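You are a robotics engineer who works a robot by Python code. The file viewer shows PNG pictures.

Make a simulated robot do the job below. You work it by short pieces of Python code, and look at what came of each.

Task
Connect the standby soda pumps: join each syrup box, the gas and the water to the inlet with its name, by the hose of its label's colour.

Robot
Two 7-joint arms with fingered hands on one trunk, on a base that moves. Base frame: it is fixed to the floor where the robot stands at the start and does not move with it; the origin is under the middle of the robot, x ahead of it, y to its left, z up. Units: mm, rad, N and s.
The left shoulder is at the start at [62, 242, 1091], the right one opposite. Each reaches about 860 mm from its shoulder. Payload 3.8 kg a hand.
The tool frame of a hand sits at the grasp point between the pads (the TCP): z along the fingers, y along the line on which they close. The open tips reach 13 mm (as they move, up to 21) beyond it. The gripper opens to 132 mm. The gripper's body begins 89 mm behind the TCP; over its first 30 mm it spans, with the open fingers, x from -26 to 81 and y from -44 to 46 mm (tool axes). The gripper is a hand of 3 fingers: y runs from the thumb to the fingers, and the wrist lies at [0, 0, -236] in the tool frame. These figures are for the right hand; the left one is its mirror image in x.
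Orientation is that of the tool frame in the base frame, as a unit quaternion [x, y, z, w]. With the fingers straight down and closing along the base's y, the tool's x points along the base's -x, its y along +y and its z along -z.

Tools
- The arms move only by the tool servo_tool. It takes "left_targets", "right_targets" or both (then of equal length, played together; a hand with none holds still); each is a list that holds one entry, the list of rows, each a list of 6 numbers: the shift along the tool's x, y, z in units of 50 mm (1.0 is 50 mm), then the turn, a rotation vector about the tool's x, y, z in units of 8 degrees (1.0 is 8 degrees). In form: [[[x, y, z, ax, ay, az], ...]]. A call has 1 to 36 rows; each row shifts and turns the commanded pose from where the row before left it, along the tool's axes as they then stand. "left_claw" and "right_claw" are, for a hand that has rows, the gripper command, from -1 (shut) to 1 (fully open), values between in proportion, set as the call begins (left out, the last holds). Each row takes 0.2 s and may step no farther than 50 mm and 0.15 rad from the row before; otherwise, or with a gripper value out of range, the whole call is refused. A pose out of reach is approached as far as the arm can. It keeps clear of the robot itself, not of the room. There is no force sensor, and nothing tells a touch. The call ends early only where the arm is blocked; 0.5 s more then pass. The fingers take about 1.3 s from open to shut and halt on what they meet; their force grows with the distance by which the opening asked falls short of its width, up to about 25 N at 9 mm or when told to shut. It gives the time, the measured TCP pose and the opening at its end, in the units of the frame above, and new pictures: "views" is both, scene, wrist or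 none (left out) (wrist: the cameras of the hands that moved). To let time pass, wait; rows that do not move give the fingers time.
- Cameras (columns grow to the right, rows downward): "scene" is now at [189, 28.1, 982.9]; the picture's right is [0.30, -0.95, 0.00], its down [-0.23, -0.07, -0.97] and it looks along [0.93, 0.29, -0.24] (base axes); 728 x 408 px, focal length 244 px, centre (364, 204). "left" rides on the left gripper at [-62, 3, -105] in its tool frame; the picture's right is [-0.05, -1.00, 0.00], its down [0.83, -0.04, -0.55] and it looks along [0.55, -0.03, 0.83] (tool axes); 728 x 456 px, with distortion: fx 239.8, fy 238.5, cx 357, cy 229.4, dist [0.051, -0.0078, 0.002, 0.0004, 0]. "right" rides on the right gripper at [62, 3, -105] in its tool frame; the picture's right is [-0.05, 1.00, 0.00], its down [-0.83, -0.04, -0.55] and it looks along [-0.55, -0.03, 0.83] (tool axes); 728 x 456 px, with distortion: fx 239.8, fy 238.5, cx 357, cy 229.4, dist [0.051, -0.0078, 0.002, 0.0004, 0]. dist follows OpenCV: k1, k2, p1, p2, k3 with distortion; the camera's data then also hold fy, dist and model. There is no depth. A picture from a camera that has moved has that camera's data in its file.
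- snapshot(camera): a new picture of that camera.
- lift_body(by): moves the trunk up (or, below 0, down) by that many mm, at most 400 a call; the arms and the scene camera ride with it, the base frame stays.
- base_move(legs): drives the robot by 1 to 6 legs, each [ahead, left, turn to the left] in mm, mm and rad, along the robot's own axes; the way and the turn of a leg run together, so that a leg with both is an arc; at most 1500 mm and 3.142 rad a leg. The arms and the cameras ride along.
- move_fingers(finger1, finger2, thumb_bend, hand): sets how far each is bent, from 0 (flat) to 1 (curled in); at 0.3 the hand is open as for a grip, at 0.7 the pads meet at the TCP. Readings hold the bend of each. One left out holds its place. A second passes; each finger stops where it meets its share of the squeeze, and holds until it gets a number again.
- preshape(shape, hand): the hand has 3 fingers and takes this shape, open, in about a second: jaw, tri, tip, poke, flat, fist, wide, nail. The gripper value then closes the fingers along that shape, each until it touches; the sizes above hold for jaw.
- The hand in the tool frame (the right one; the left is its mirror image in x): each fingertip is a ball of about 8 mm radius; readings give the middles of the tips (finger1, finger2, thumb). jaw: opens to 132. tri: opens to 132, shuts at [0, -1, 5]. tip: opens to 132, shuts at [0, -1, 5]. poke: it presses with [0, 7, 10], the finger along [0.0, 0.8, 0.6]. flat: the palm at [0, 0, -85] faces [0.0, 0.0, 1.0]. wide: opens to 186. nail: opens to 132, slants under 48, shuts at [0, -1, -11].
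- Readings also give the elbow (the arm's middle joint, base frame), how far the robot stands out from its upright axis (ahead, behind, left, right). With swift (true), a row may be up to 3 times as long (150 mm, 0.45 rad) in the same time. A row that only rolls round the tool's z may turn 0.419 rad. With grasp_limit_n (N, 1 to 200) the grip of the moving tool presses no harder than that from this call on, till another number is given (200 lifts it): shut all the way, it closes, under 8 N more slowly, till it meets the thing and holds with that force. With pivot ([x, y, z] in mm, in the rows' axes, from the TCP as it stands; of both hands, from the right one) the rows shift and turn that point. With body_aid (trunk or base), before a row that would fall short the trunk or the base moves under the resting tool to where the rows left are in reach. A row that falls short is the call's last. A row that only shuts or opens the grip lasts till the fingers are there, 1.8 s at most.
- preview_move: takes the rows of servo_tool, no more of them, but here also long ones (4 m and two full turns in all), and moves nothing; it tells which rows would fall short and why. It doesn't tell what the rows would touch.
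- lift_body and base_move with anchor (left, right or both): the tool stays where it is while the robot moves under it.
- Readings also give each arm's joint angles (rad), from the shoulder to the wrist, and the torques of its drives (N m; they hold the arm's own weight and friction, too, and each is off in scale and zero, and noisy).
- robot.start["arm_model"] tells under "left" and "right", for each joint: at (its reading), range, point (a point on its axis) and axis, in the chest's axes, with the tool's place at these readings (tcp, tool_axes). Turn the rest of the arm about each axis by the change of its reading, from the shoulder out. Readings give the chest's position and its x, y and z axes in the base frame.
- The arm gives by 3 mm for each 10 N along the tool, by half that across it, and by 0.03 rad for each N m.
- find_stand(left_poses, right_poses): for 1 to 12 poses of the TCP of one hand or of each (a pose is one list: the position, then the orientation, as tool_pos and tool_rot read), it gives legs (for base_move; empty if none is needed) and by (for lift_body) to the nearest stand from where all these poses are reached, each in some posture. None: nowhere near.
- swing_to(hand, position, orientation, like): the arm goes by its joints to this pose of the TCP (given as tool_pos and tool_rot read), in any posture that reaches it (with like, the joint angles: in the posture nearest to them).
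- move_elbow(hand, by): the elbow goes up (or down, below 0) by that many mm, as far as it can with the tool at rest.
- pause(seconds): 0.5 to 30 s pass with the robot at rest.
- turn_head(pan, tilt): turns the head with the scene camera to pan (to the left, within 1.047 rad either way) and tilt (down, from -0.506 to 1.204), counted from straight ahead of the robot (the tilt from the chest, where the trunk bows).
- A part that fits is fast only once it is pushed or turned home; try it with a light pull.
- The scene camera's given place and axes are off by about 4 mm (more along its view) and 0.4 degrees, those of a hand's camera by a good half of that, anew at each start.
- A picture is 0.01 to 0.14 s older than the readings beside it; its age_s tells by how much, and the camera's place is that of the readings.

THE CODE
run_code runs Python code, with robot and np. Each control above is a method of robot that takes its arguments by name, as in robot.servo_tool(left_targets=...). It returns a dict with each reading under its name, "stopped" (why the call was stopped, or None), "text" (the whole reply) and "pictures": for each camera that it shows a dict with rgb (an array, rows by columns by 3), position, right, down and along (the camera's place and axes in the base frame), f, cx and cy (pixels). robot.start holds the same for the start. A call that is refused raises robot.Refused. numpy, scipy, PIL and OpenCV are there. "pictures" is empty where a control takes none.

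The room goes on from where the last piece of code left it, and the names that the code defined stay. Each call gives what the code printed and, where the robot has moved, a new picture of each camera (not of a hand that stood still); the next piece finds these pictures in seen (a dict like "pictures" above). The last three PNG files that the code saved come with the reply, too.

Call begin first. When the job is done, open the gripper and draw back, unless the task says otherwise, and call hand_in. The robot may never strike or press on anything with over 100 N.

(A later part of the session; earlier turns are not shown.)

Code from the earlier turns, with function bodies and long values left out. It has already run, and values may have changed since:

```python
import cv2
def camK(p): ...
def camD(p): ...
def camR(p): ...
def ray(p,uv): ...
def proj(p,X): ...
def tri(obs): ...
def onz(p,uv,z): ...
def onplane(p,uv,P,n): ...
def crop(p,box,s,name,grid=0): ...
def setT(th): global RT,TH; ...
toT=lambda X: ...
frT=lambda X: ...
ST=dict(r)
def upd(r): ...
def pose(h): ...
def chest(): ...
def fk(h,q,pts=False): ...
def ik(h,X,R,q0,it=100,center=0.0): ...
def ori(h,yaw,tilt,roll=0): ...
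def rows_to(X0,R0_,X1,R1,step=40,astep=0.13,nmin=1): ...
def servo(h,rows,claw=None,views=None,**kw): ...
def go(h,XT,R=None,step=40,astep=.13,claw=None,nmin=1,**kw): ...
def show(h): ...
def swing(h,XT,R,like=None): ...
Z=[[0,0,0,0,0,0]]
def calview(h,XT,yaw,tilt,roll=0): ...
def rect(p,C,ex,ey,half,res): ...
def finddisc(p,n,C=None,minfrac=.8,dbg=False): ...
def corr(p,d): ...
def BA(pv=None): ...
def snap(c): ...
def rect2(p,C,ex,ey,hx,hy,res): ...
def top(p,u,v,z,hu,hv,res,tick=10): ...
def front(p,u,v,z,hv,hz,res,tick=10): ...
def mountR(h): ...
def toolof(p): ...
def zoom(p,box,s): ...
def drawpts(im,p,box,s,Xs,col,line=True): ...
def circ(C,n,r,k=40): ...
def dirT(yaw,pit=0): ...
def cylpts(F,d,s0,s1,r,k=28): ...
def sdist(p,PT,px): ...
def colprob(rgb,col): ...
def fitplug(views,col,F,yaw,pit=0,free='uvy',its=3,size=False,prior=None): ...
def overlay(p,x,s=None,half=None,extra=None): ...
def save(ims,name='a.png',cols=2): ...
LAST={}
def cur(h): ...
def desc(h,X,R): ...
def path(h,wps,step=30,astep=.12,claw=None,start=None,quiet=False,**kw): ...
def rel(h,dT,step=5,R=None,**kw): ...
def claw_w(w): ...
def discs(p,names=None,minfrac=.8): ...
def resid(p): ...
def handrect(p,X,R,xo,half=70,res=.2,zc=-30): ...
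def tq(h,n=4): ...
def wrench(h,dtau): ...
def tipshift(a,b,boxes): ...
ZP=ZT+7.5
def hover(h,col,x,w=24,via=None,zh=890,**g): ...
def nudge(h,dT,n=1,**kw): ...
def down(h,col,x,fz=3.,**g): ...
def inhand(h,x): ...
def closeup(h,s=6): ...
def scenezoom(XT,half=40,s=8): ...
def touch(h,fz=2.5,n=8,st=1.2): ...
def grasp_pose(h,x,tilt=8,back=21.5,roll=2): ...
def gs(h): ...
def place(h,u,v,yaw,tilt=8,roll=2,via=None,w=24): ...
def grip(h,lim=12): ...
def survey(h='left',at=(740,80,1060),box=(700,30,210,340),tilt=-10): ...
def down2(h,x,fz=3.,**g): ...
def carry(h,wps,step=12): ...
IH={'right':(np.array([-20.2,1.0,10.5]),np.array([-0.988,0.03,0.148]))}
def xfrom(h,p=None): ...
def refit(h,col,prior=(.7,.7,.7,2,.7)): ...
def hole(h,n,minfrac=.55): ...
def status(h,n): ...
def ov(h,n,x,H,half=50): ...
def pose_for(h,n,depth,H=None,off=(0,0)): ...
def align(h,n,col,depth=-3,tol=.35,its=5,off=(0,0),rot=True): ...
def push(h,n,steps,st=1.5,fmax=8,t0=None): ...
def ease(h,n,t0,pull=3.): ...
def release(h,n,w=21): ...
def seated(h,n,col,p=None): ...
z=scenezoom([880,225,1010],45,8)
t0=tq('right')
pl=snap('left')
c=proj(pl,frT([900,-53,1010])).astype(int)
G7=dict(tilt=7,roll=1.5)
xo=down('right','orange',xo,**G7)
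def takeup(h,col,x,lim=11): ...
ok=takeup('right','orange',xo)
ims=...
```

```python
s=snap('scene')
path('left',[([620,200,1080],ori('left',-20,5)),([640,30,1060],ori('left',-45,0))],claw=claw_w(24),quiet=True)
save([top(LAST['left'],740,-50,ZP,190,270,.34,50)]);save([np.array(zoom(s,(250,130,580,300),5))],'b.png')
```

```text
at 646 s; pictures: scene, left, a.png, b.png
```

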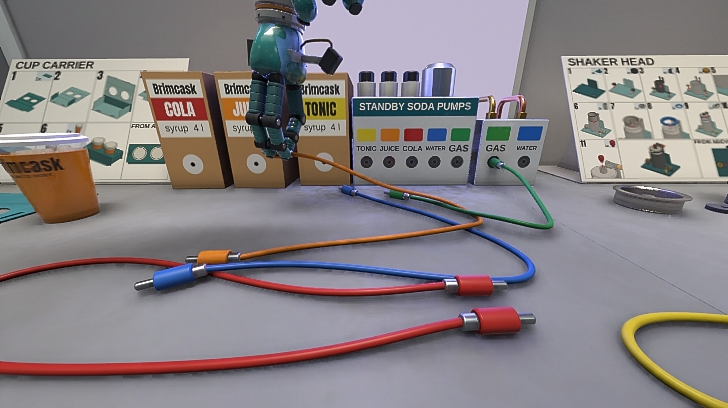

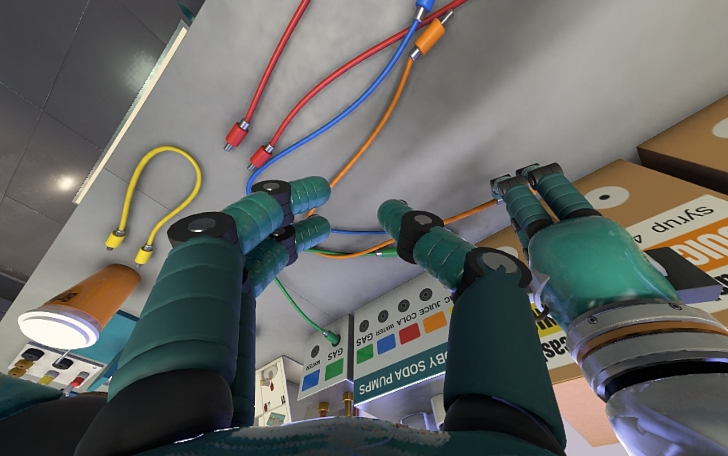

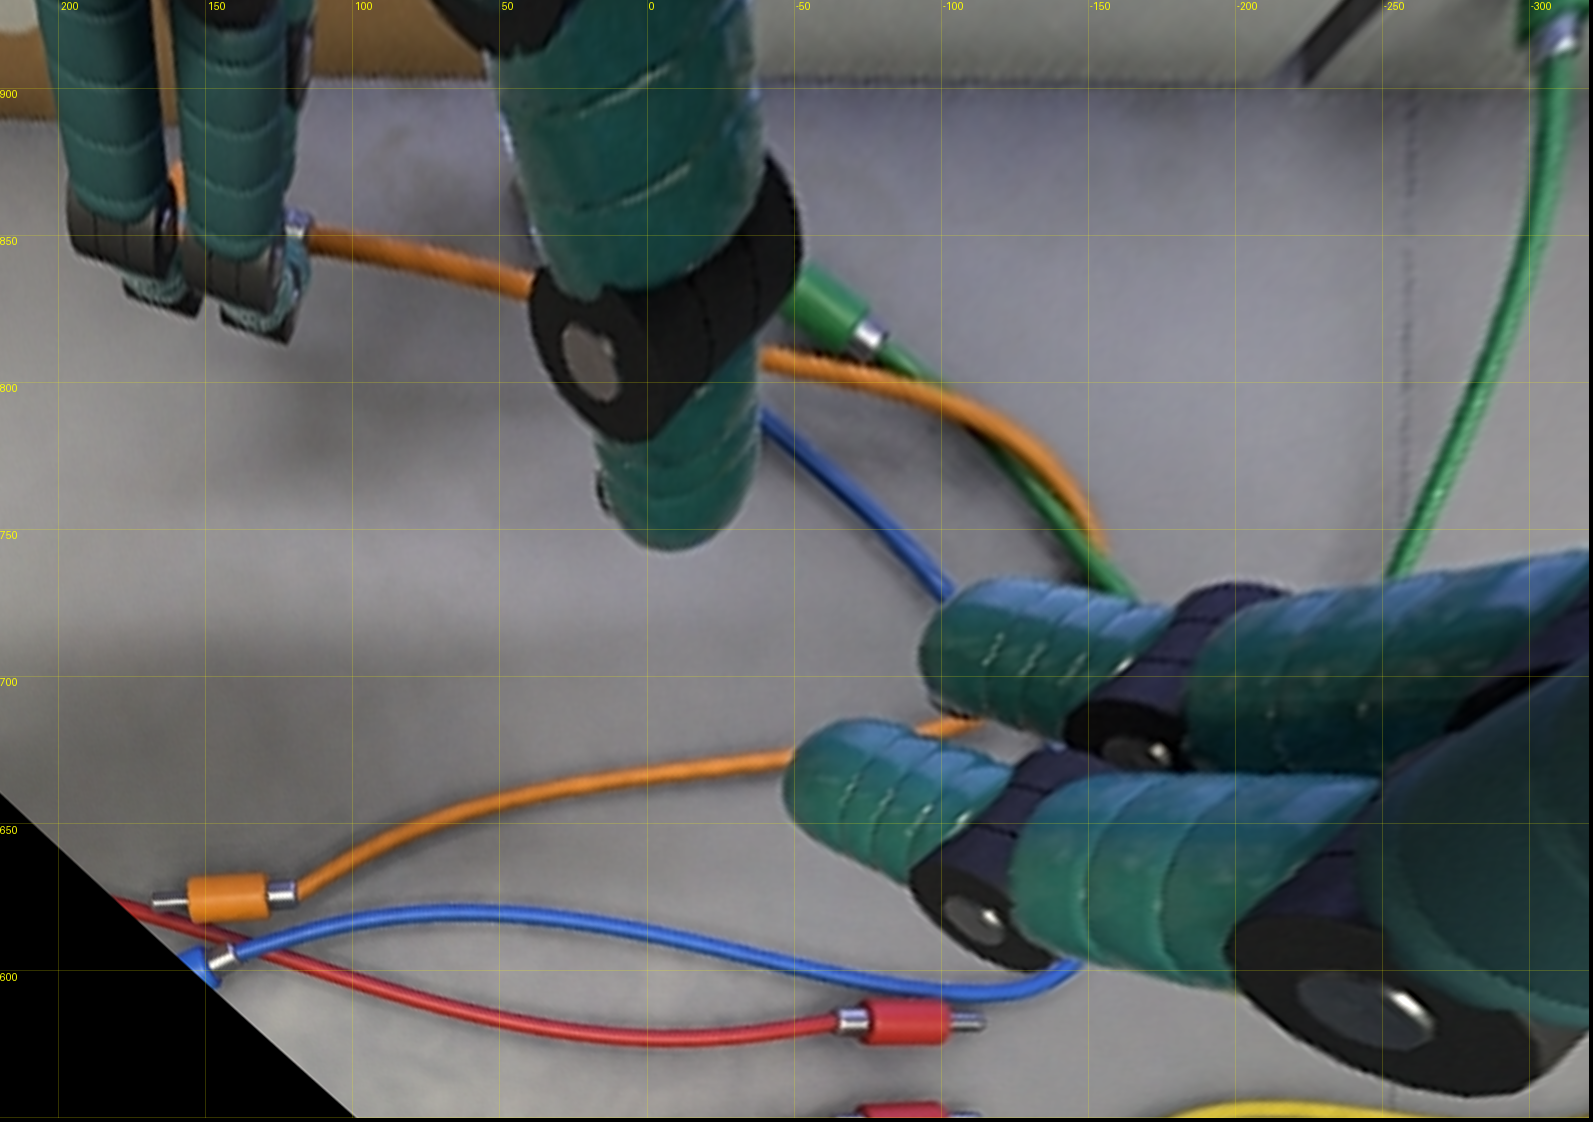

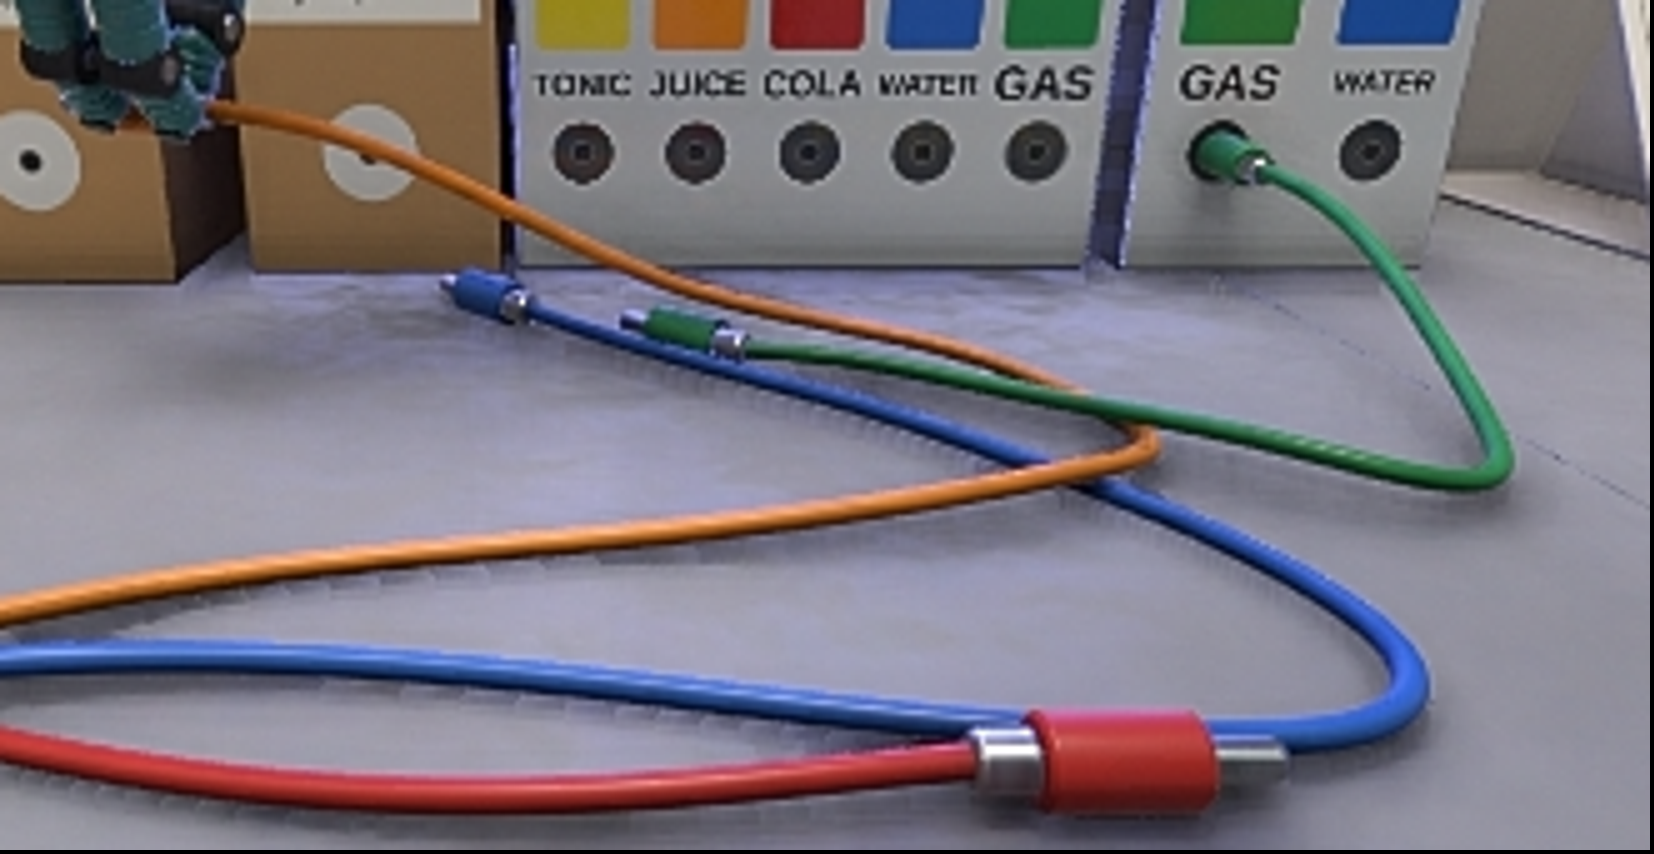

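```python
path('left',[([620,200,1080],ori('left',-20,5)),([620,440,1100],ori('left',0,10))],quiet=True)
sc=[]
for wp in [([750,160,990],85,22),([710,210,1050],88,36)]:
    ims=carry('right',[wp],step=8);sc.append(np.array(zoom(snap('scene'),(100,20,580,320),3)))
save(sc,cols=1)
```

```text
right T [749.2 158.8 988. ] yaw 84.6 tilt 21.8 roll 0.3 w 10.9 [ 11.8  12.4 -14.1]
right T [ 712.   210.9 1051.4] yaw 87.7 tilt 36.2 roll 0.3 w 10.9 [ 11.8  12.4 -14.1]
at 657 s; pictures: scene, right, left, a.png
```

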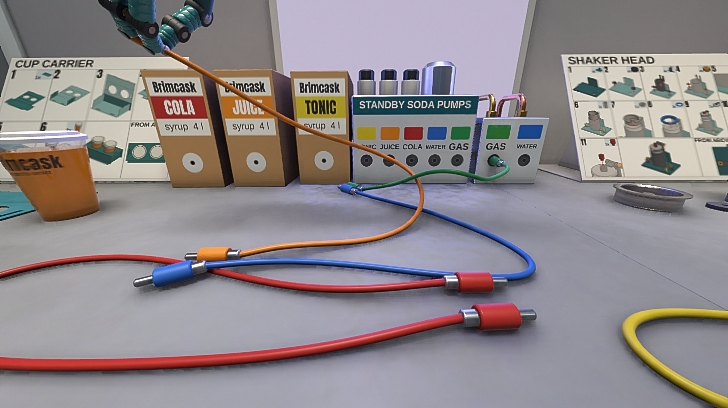

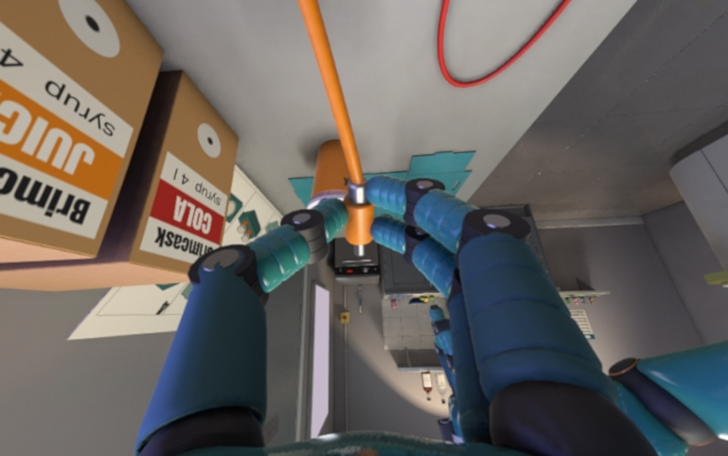

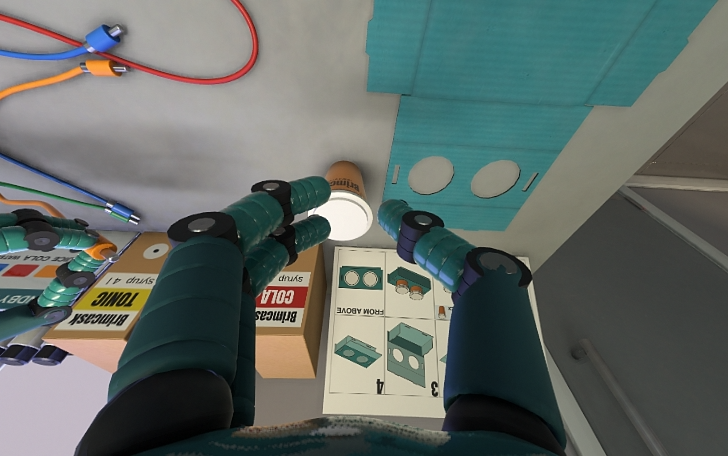

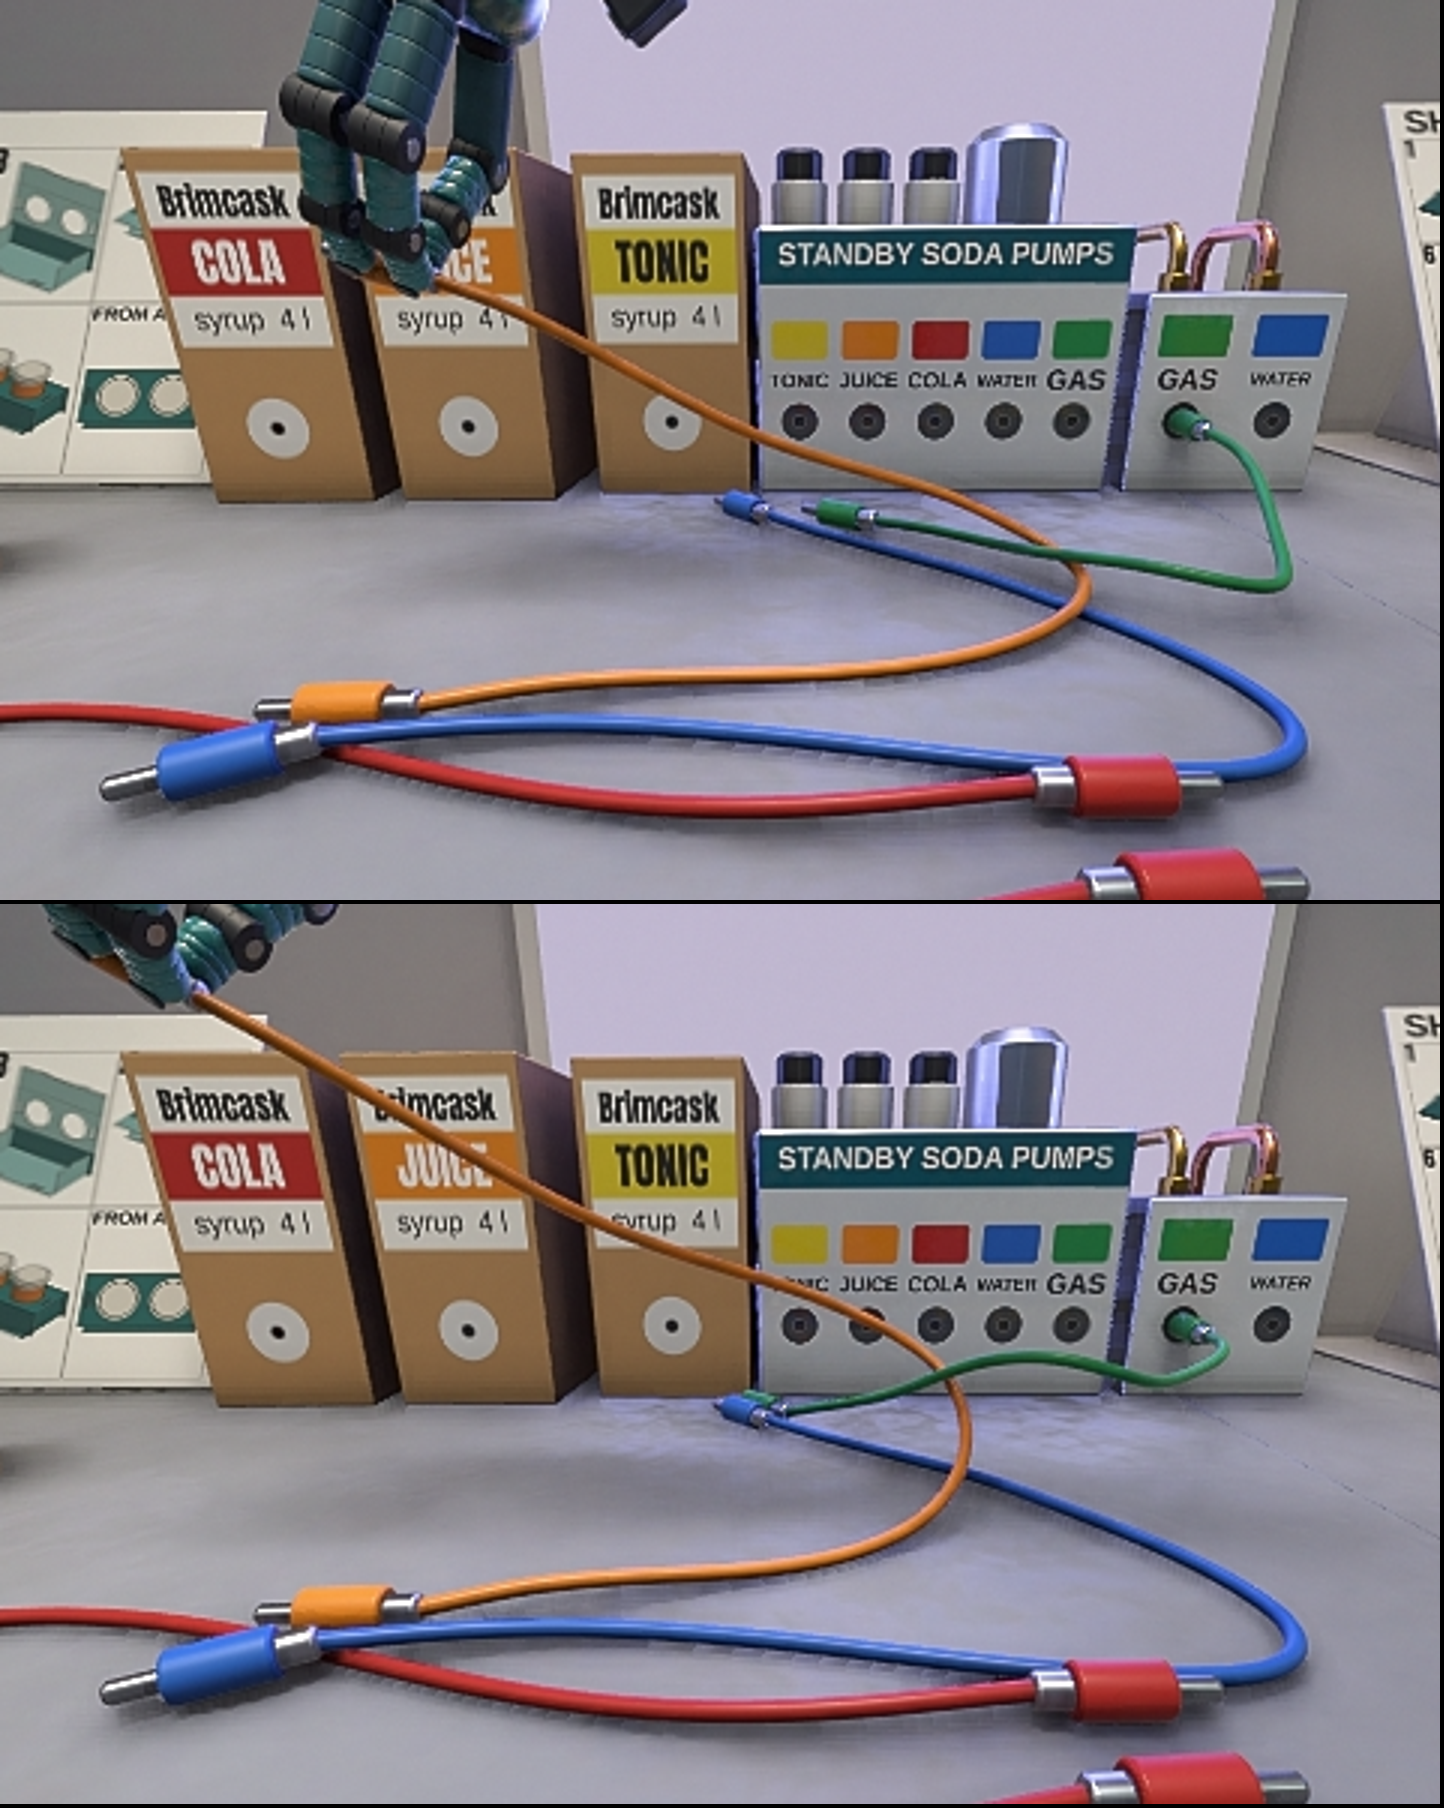

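```python
sc=[]
for wp in [([770,130,1000],75,22),([830,20,970],45,10),([845,-80,935],20,7)]:
    ims=carry('right',[wp],step=9);sc.append(np.array(zoom(snap('scene'),(160,90,600,310),3)))
save(sc,cols=1)
```

```text
right T [ 770.   131.9 1000.1] yaw 75.4 tilt 22.2 roll -0.4 w 11.0 [ 11.8  12.4 -14.1]
right T [830.2  19.6 970.8] yaw 45.0 tilt 9.9 roll 0.1 w 11.0 [ 11.8  12.4 -14.1]
right T [844.1 -81.6 934. ] yaw 19.9 tilt 6.9 roll -0.1 w 11.0 [ 11.8  12.4 -14.1]
at 668 s; pictures: scene, right, a.png
```

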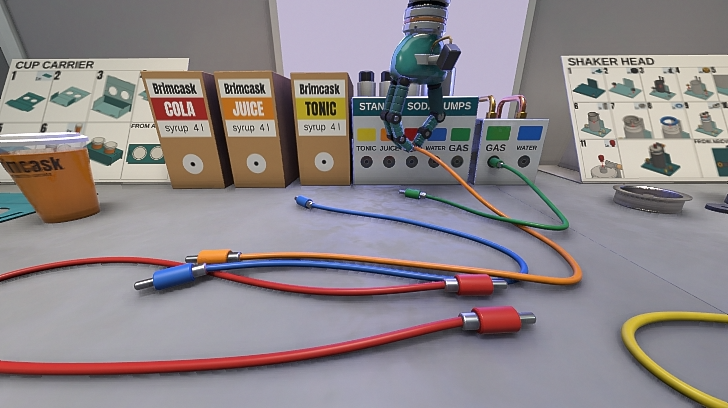

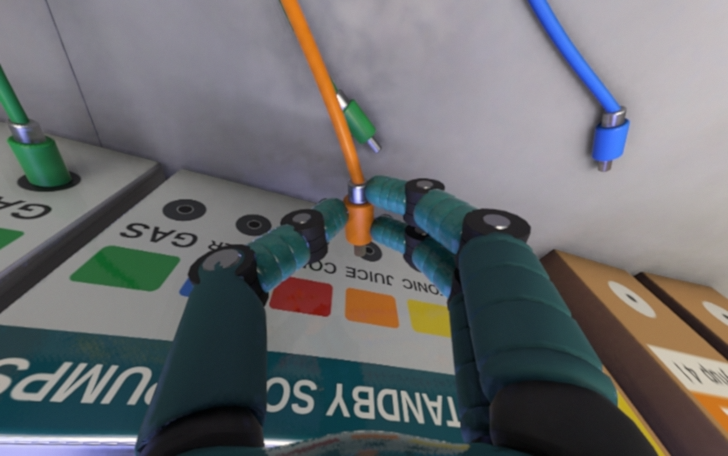

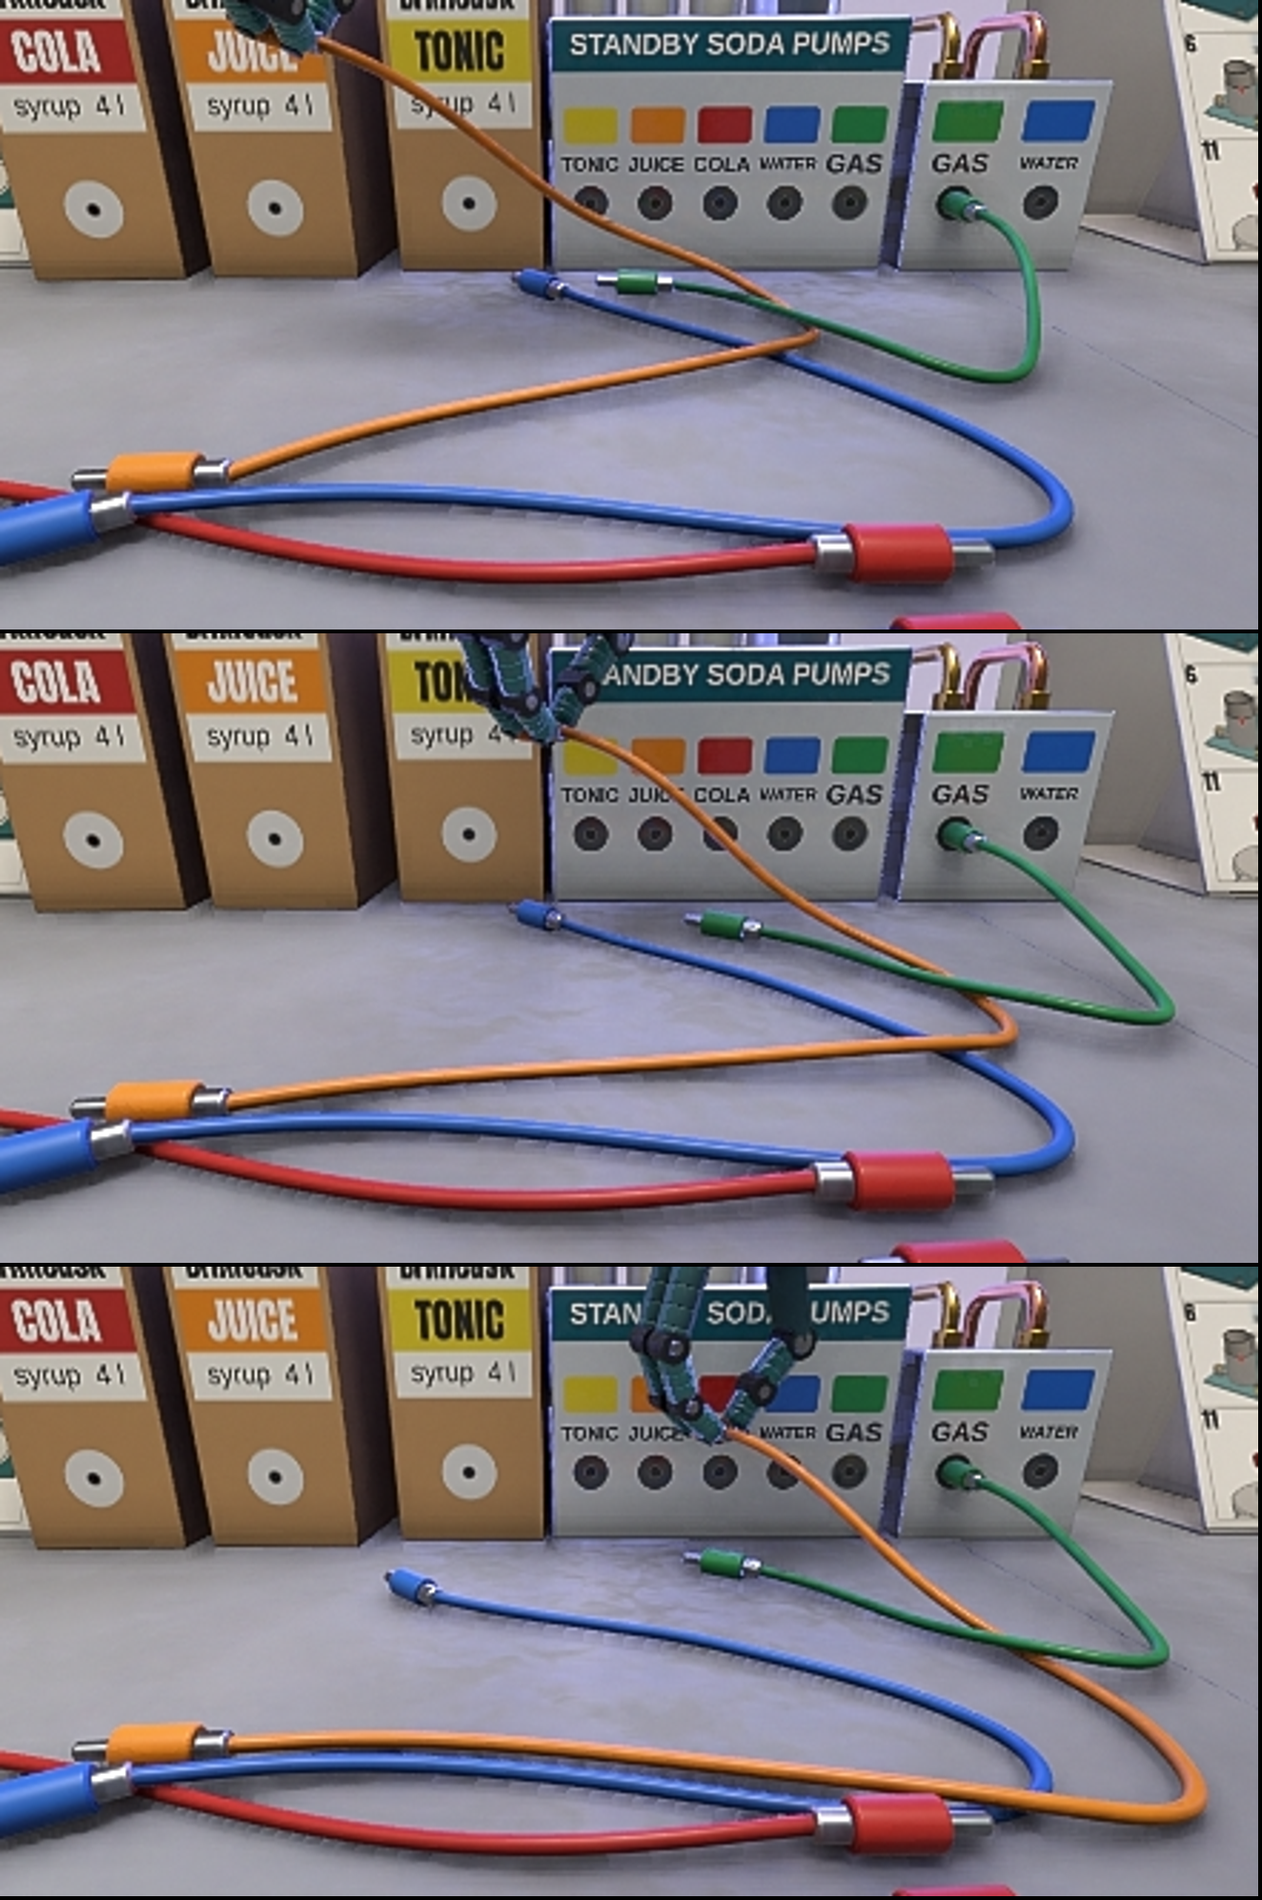

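```python
p=LAST['right'];print(toT(onz(p,(368,135),ZP)),toT(onz(p,(345,103),ZP)))
ims=carry('right',[([852,-130,900],12,7)],step=8)
p=LAST['right'];s=snap('scene')
save([top(p,800,-130,ZP,110,130,.3,20),top(s,760,-130,ZP,160,190,.45,50)])
```

```text
[833.957 -77.013 848.9  ] [818.436 -98.718 848.9  ]
right T [ 852.3 -127.8  901. ] yaw 12.4 tilt 7.0 roll -0.0 w 11.0 [ 11.8  12.4 -14.1]
at 671 s; pictures: scene, right, a.png
```

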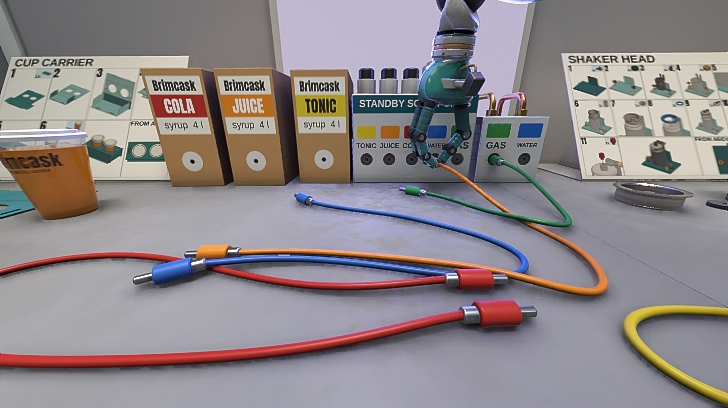

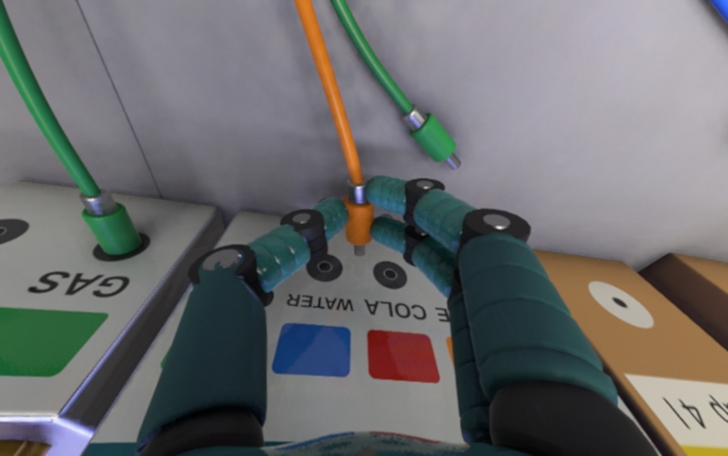

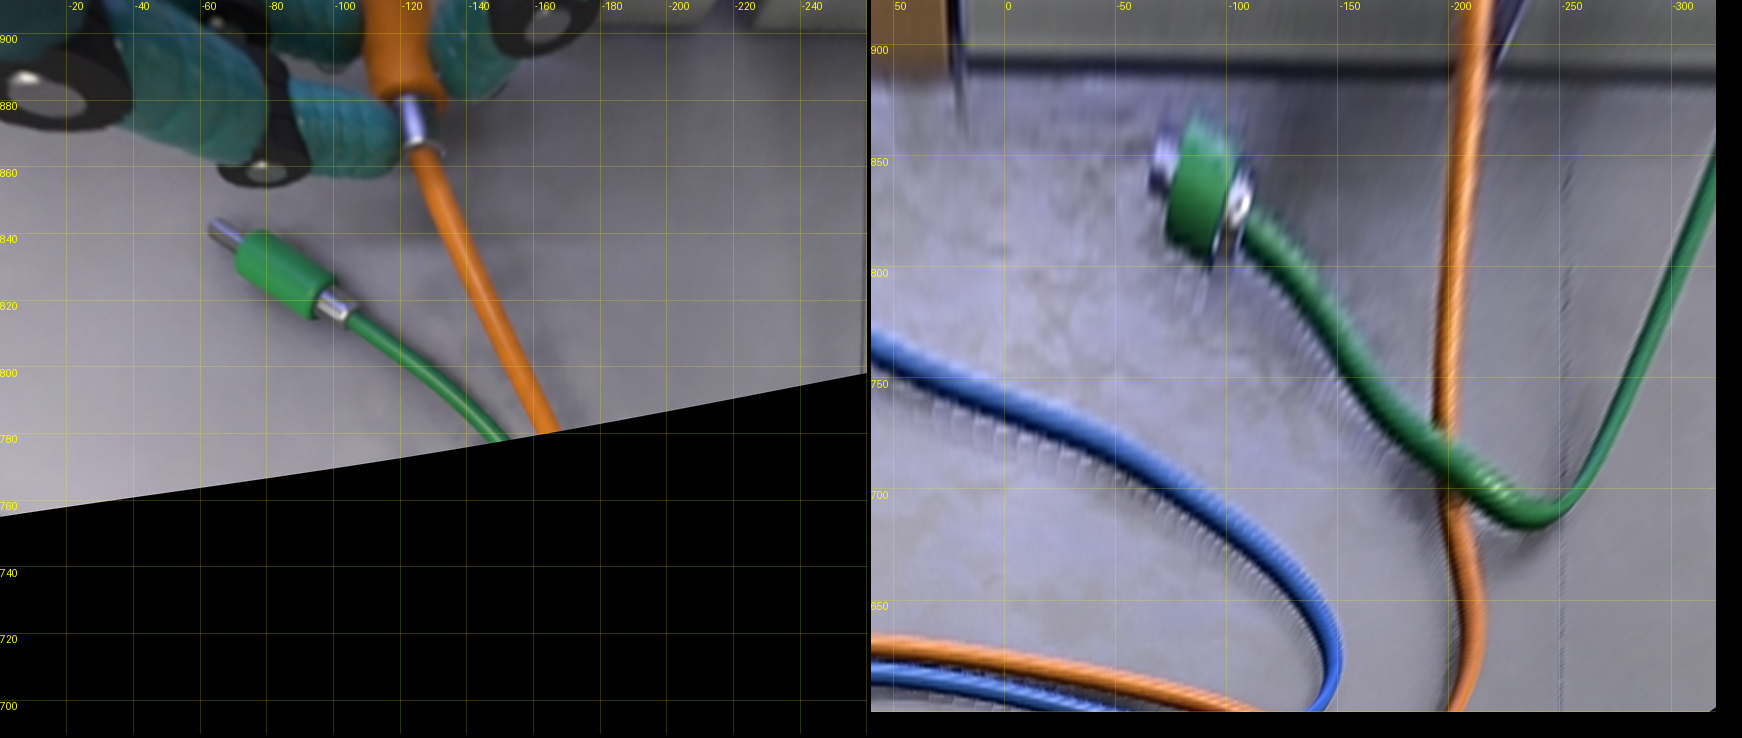

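```python
place('right',858,-133,15,tilt=7,roll=1.5,w=20)
xg=fitplug([LAST['right']],'green',[834,-75,ZP],56);print(xg)
path('right',[([830,-110,930],ori('right',30,7))],claw=claw_w(23),quiet=True)
xg=hover('right','green',xg,w=23,**G7)
save([overlay(LAST['right'],xg),top(LAST['right'],820,-110,ZP,90,100,.3,20)])
```

```text
right T [ 858.6 -132.7  857.2] yaw 14.5 tilt 7.1 roll 1.4 w 11.0 err [ 0.6  0.3 -0.6] q [1.834, 0.857, -1.29, 1.307, 1.532, -1.414, -0.969]
[834.365 -77.361 848.9    56.59    0.      7.5    26.   ]
right T [823.4 -92.7 888.9] yaw 56.6 tilt 7.3 roll 1.3 w 24.0 err [ 1.   3.2 -1.1] q [1.855, 0.846, -1.248, 1.393, 1.618, -1.464, -1.611]
plug [834.8 -76.2 848.9  56.1   0. ]
at 682 s; pictures: scene, right, a.png
```

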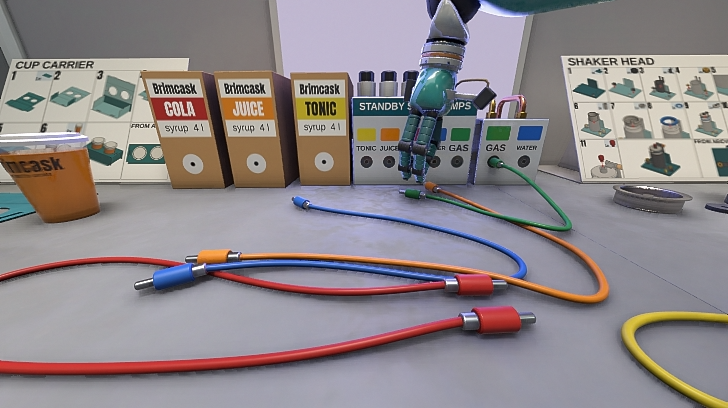

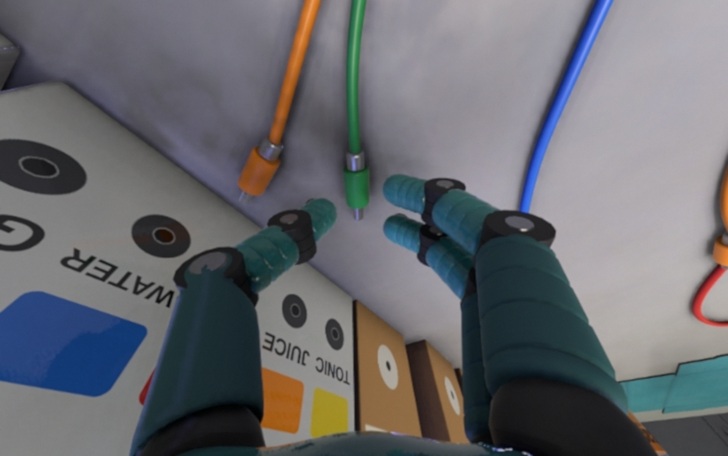

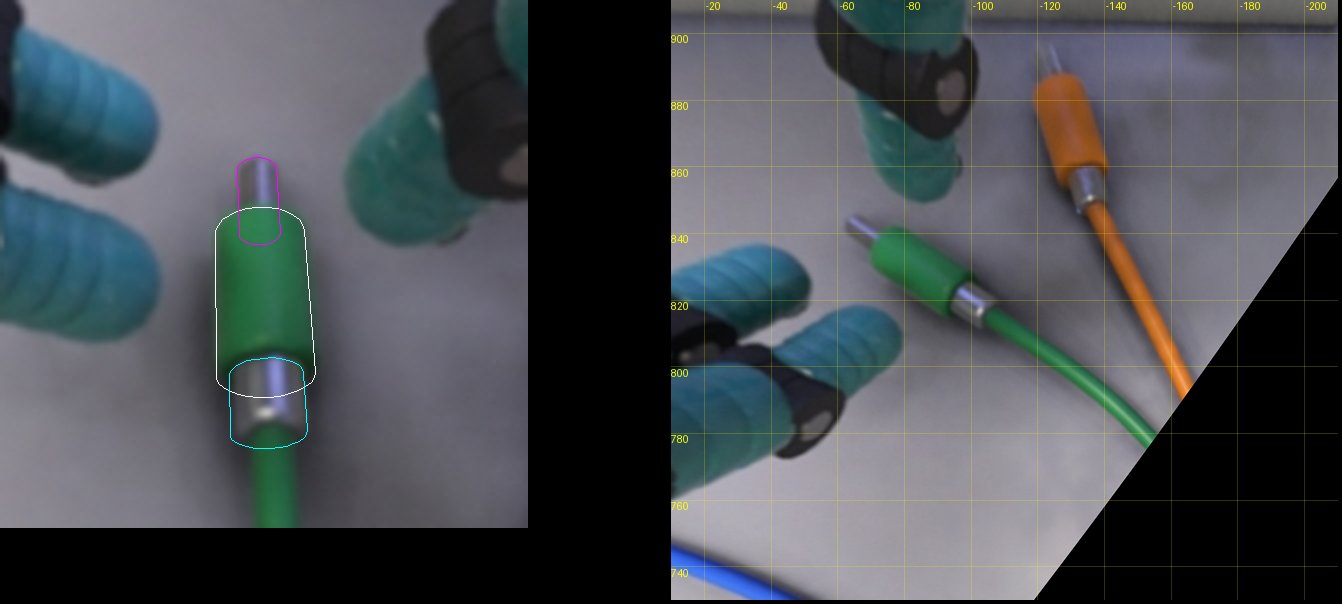

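```python
xg=down('right','green',xg,**G7)
ok=takeup('right','green',xg)
if ok:
    ims=carry('right',[([825,-100,900],50,7),([838,-160,903],15,7),([850,-188,899],0,7)],step=8)
    refit('right','green');x,H,ax,lat=align('right','pG','green')
    save([ov('right','pG',x,H),closeup('right',7)],cols=3)
```

```text
plug [834.4 -77.  848.9  56.    0. ]
  z 857.1 [-0.3  0.1  0.2]
  z 857.5 [0.1 0.2 0. ]
  z 855.7 [-0.4  0.4  1.2]
  z 855.6 [0.8 1.1 3.7]
right T [822.1 -95.7 855.6] yaw 56.0 tilt 7.0 roll 1.7 w 23.4 target [822.2 -95.3 855.3]
in hand [-21.2  -1.8   9.2] [-0.851 -0.518  0.089]
grip ('w 8.9', array([ 13. ,  13.1, -12.8]), array([4.7, 5.9, 4.5]), [0.68, 0.67, 0.67]) -> ('w 9.2', array([ 13. ,  13.1, -12.8]), array([4.7, 5.9, 4.5]), [0.68, 0.67, 0.67])
right T [819.9 -97.4 900.5] yaw 50.0 tilt 7.0 roll -0.1 w 8.8 [ 13.   13.1 -12.8]
right T [ 842.  -162.1  903. ] yaw 14.8 tilt 7.1 roll 0.0 w 0.1 [ 2.3  2.9 -3. ]
LOST
in hand [-19.1  -2.6  21.6] [-0.98  -0.169  0.104]
no disc
pG depth -29.8  dv 29.7 dz -7.4  yaw 6.0 pitch 1.0  hole-SK [0. 0. 0.]
in hand [-19.1  -3.   22.1] [-0.962 -0.255  0.102]
no disc
pG depth -4.8  dv -1.4 dz 0.3  yaw -4.6 pitch -0.1  hole-SK [0. 0. 0.]
no disc
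pG depth -1.6  dv -0.7 dz -0.0  yaw -4.7 pitch 0.0  hole-SK [0. 0. 0.]
no disc
pG depth -3.2  dv -0.7 dz -0.2  yaw -4.6 pitch -0.0  hole-SK [0. 0. 0.]
no disc
pG depth -4.6  dv 1.7 dz 0.4  yaw -4.6 pitch -0.1  hole-SK [0. 0. 0.]
no disc
pG depth -3.1  dv 2.1 dz -0.8  yaw -4.6 pitch -0.1  hole-SK [0. 0. 0.]
no disc
pG depth -3.7  dv -0.8 dz 0.7  yaw -4.5 pitch -0.1  hole-SK [0. 0. 0.]
at 716 s; pictures: scene, right, a.png
```

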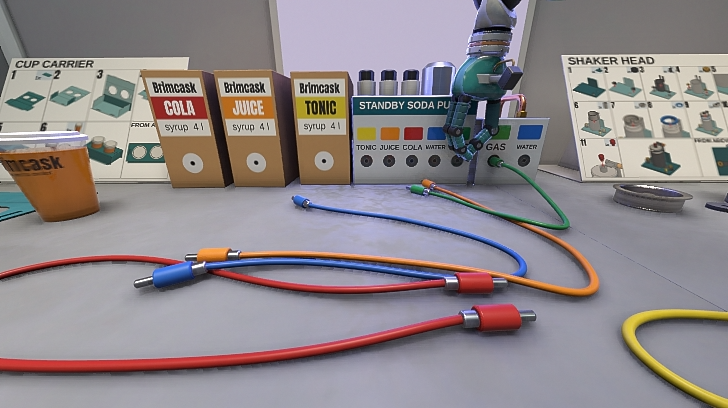

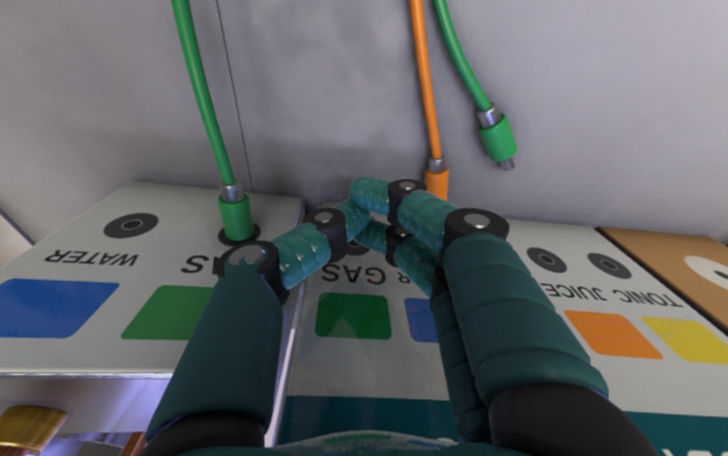

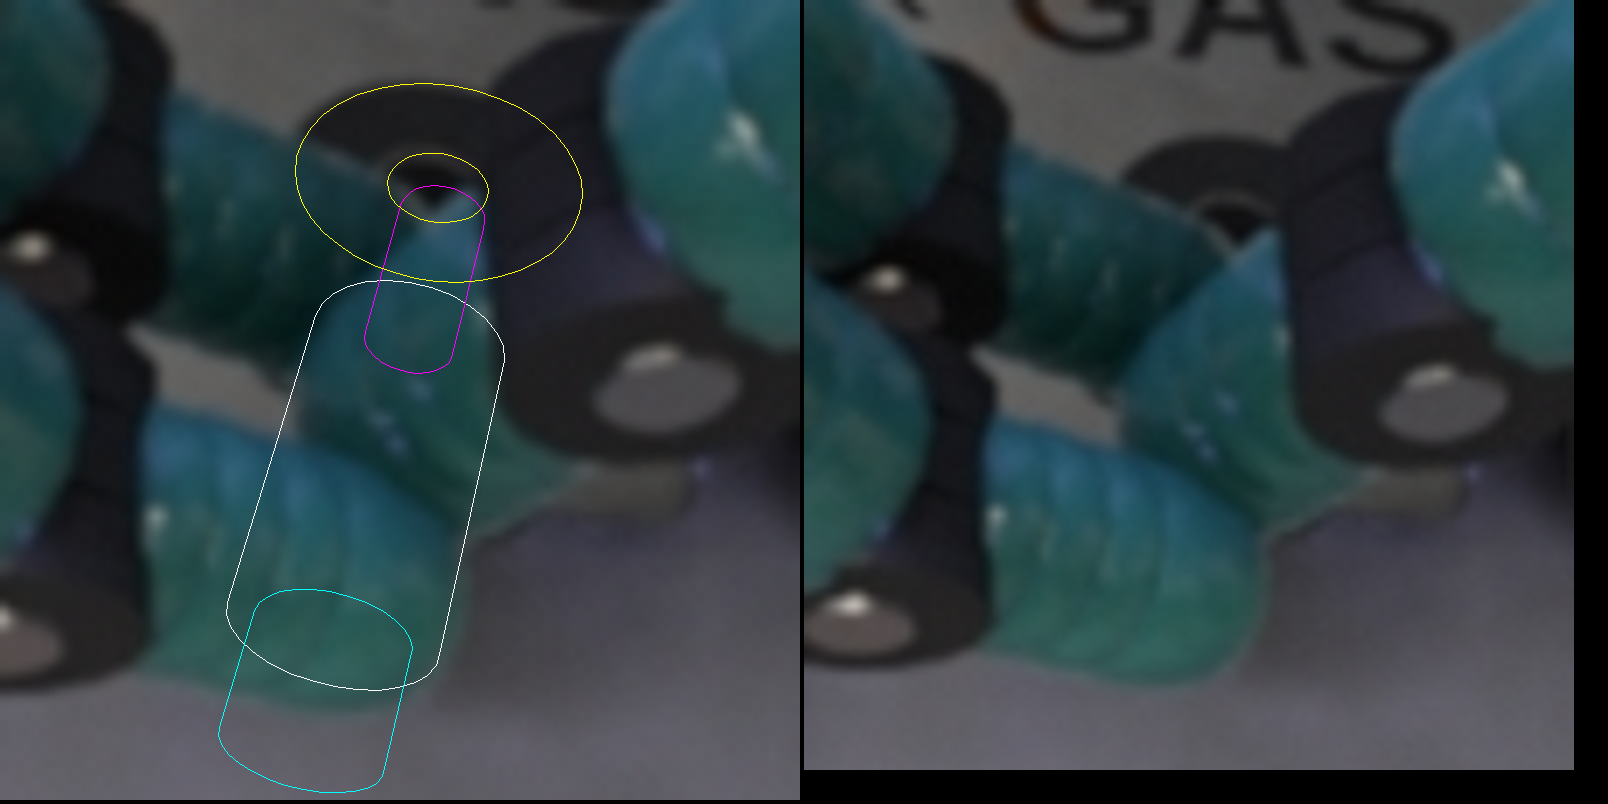

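```python
path('right',[([840,-170,915],ori('right',0,7),8),([820,-110,935],ori('right',40,7),12)],claw=claw_w(23),quiet=True)
save([cv2.resize(i,None,fx=1.6,fy=1.6,interpolation=cv2.INTER_CUBIC) for i in ims]+[top(LAST['right'],820,-110,ZP,90,100,.28,20)],cols=3)
```

```text
at 719 s; pictures: scene, right, a.png
```

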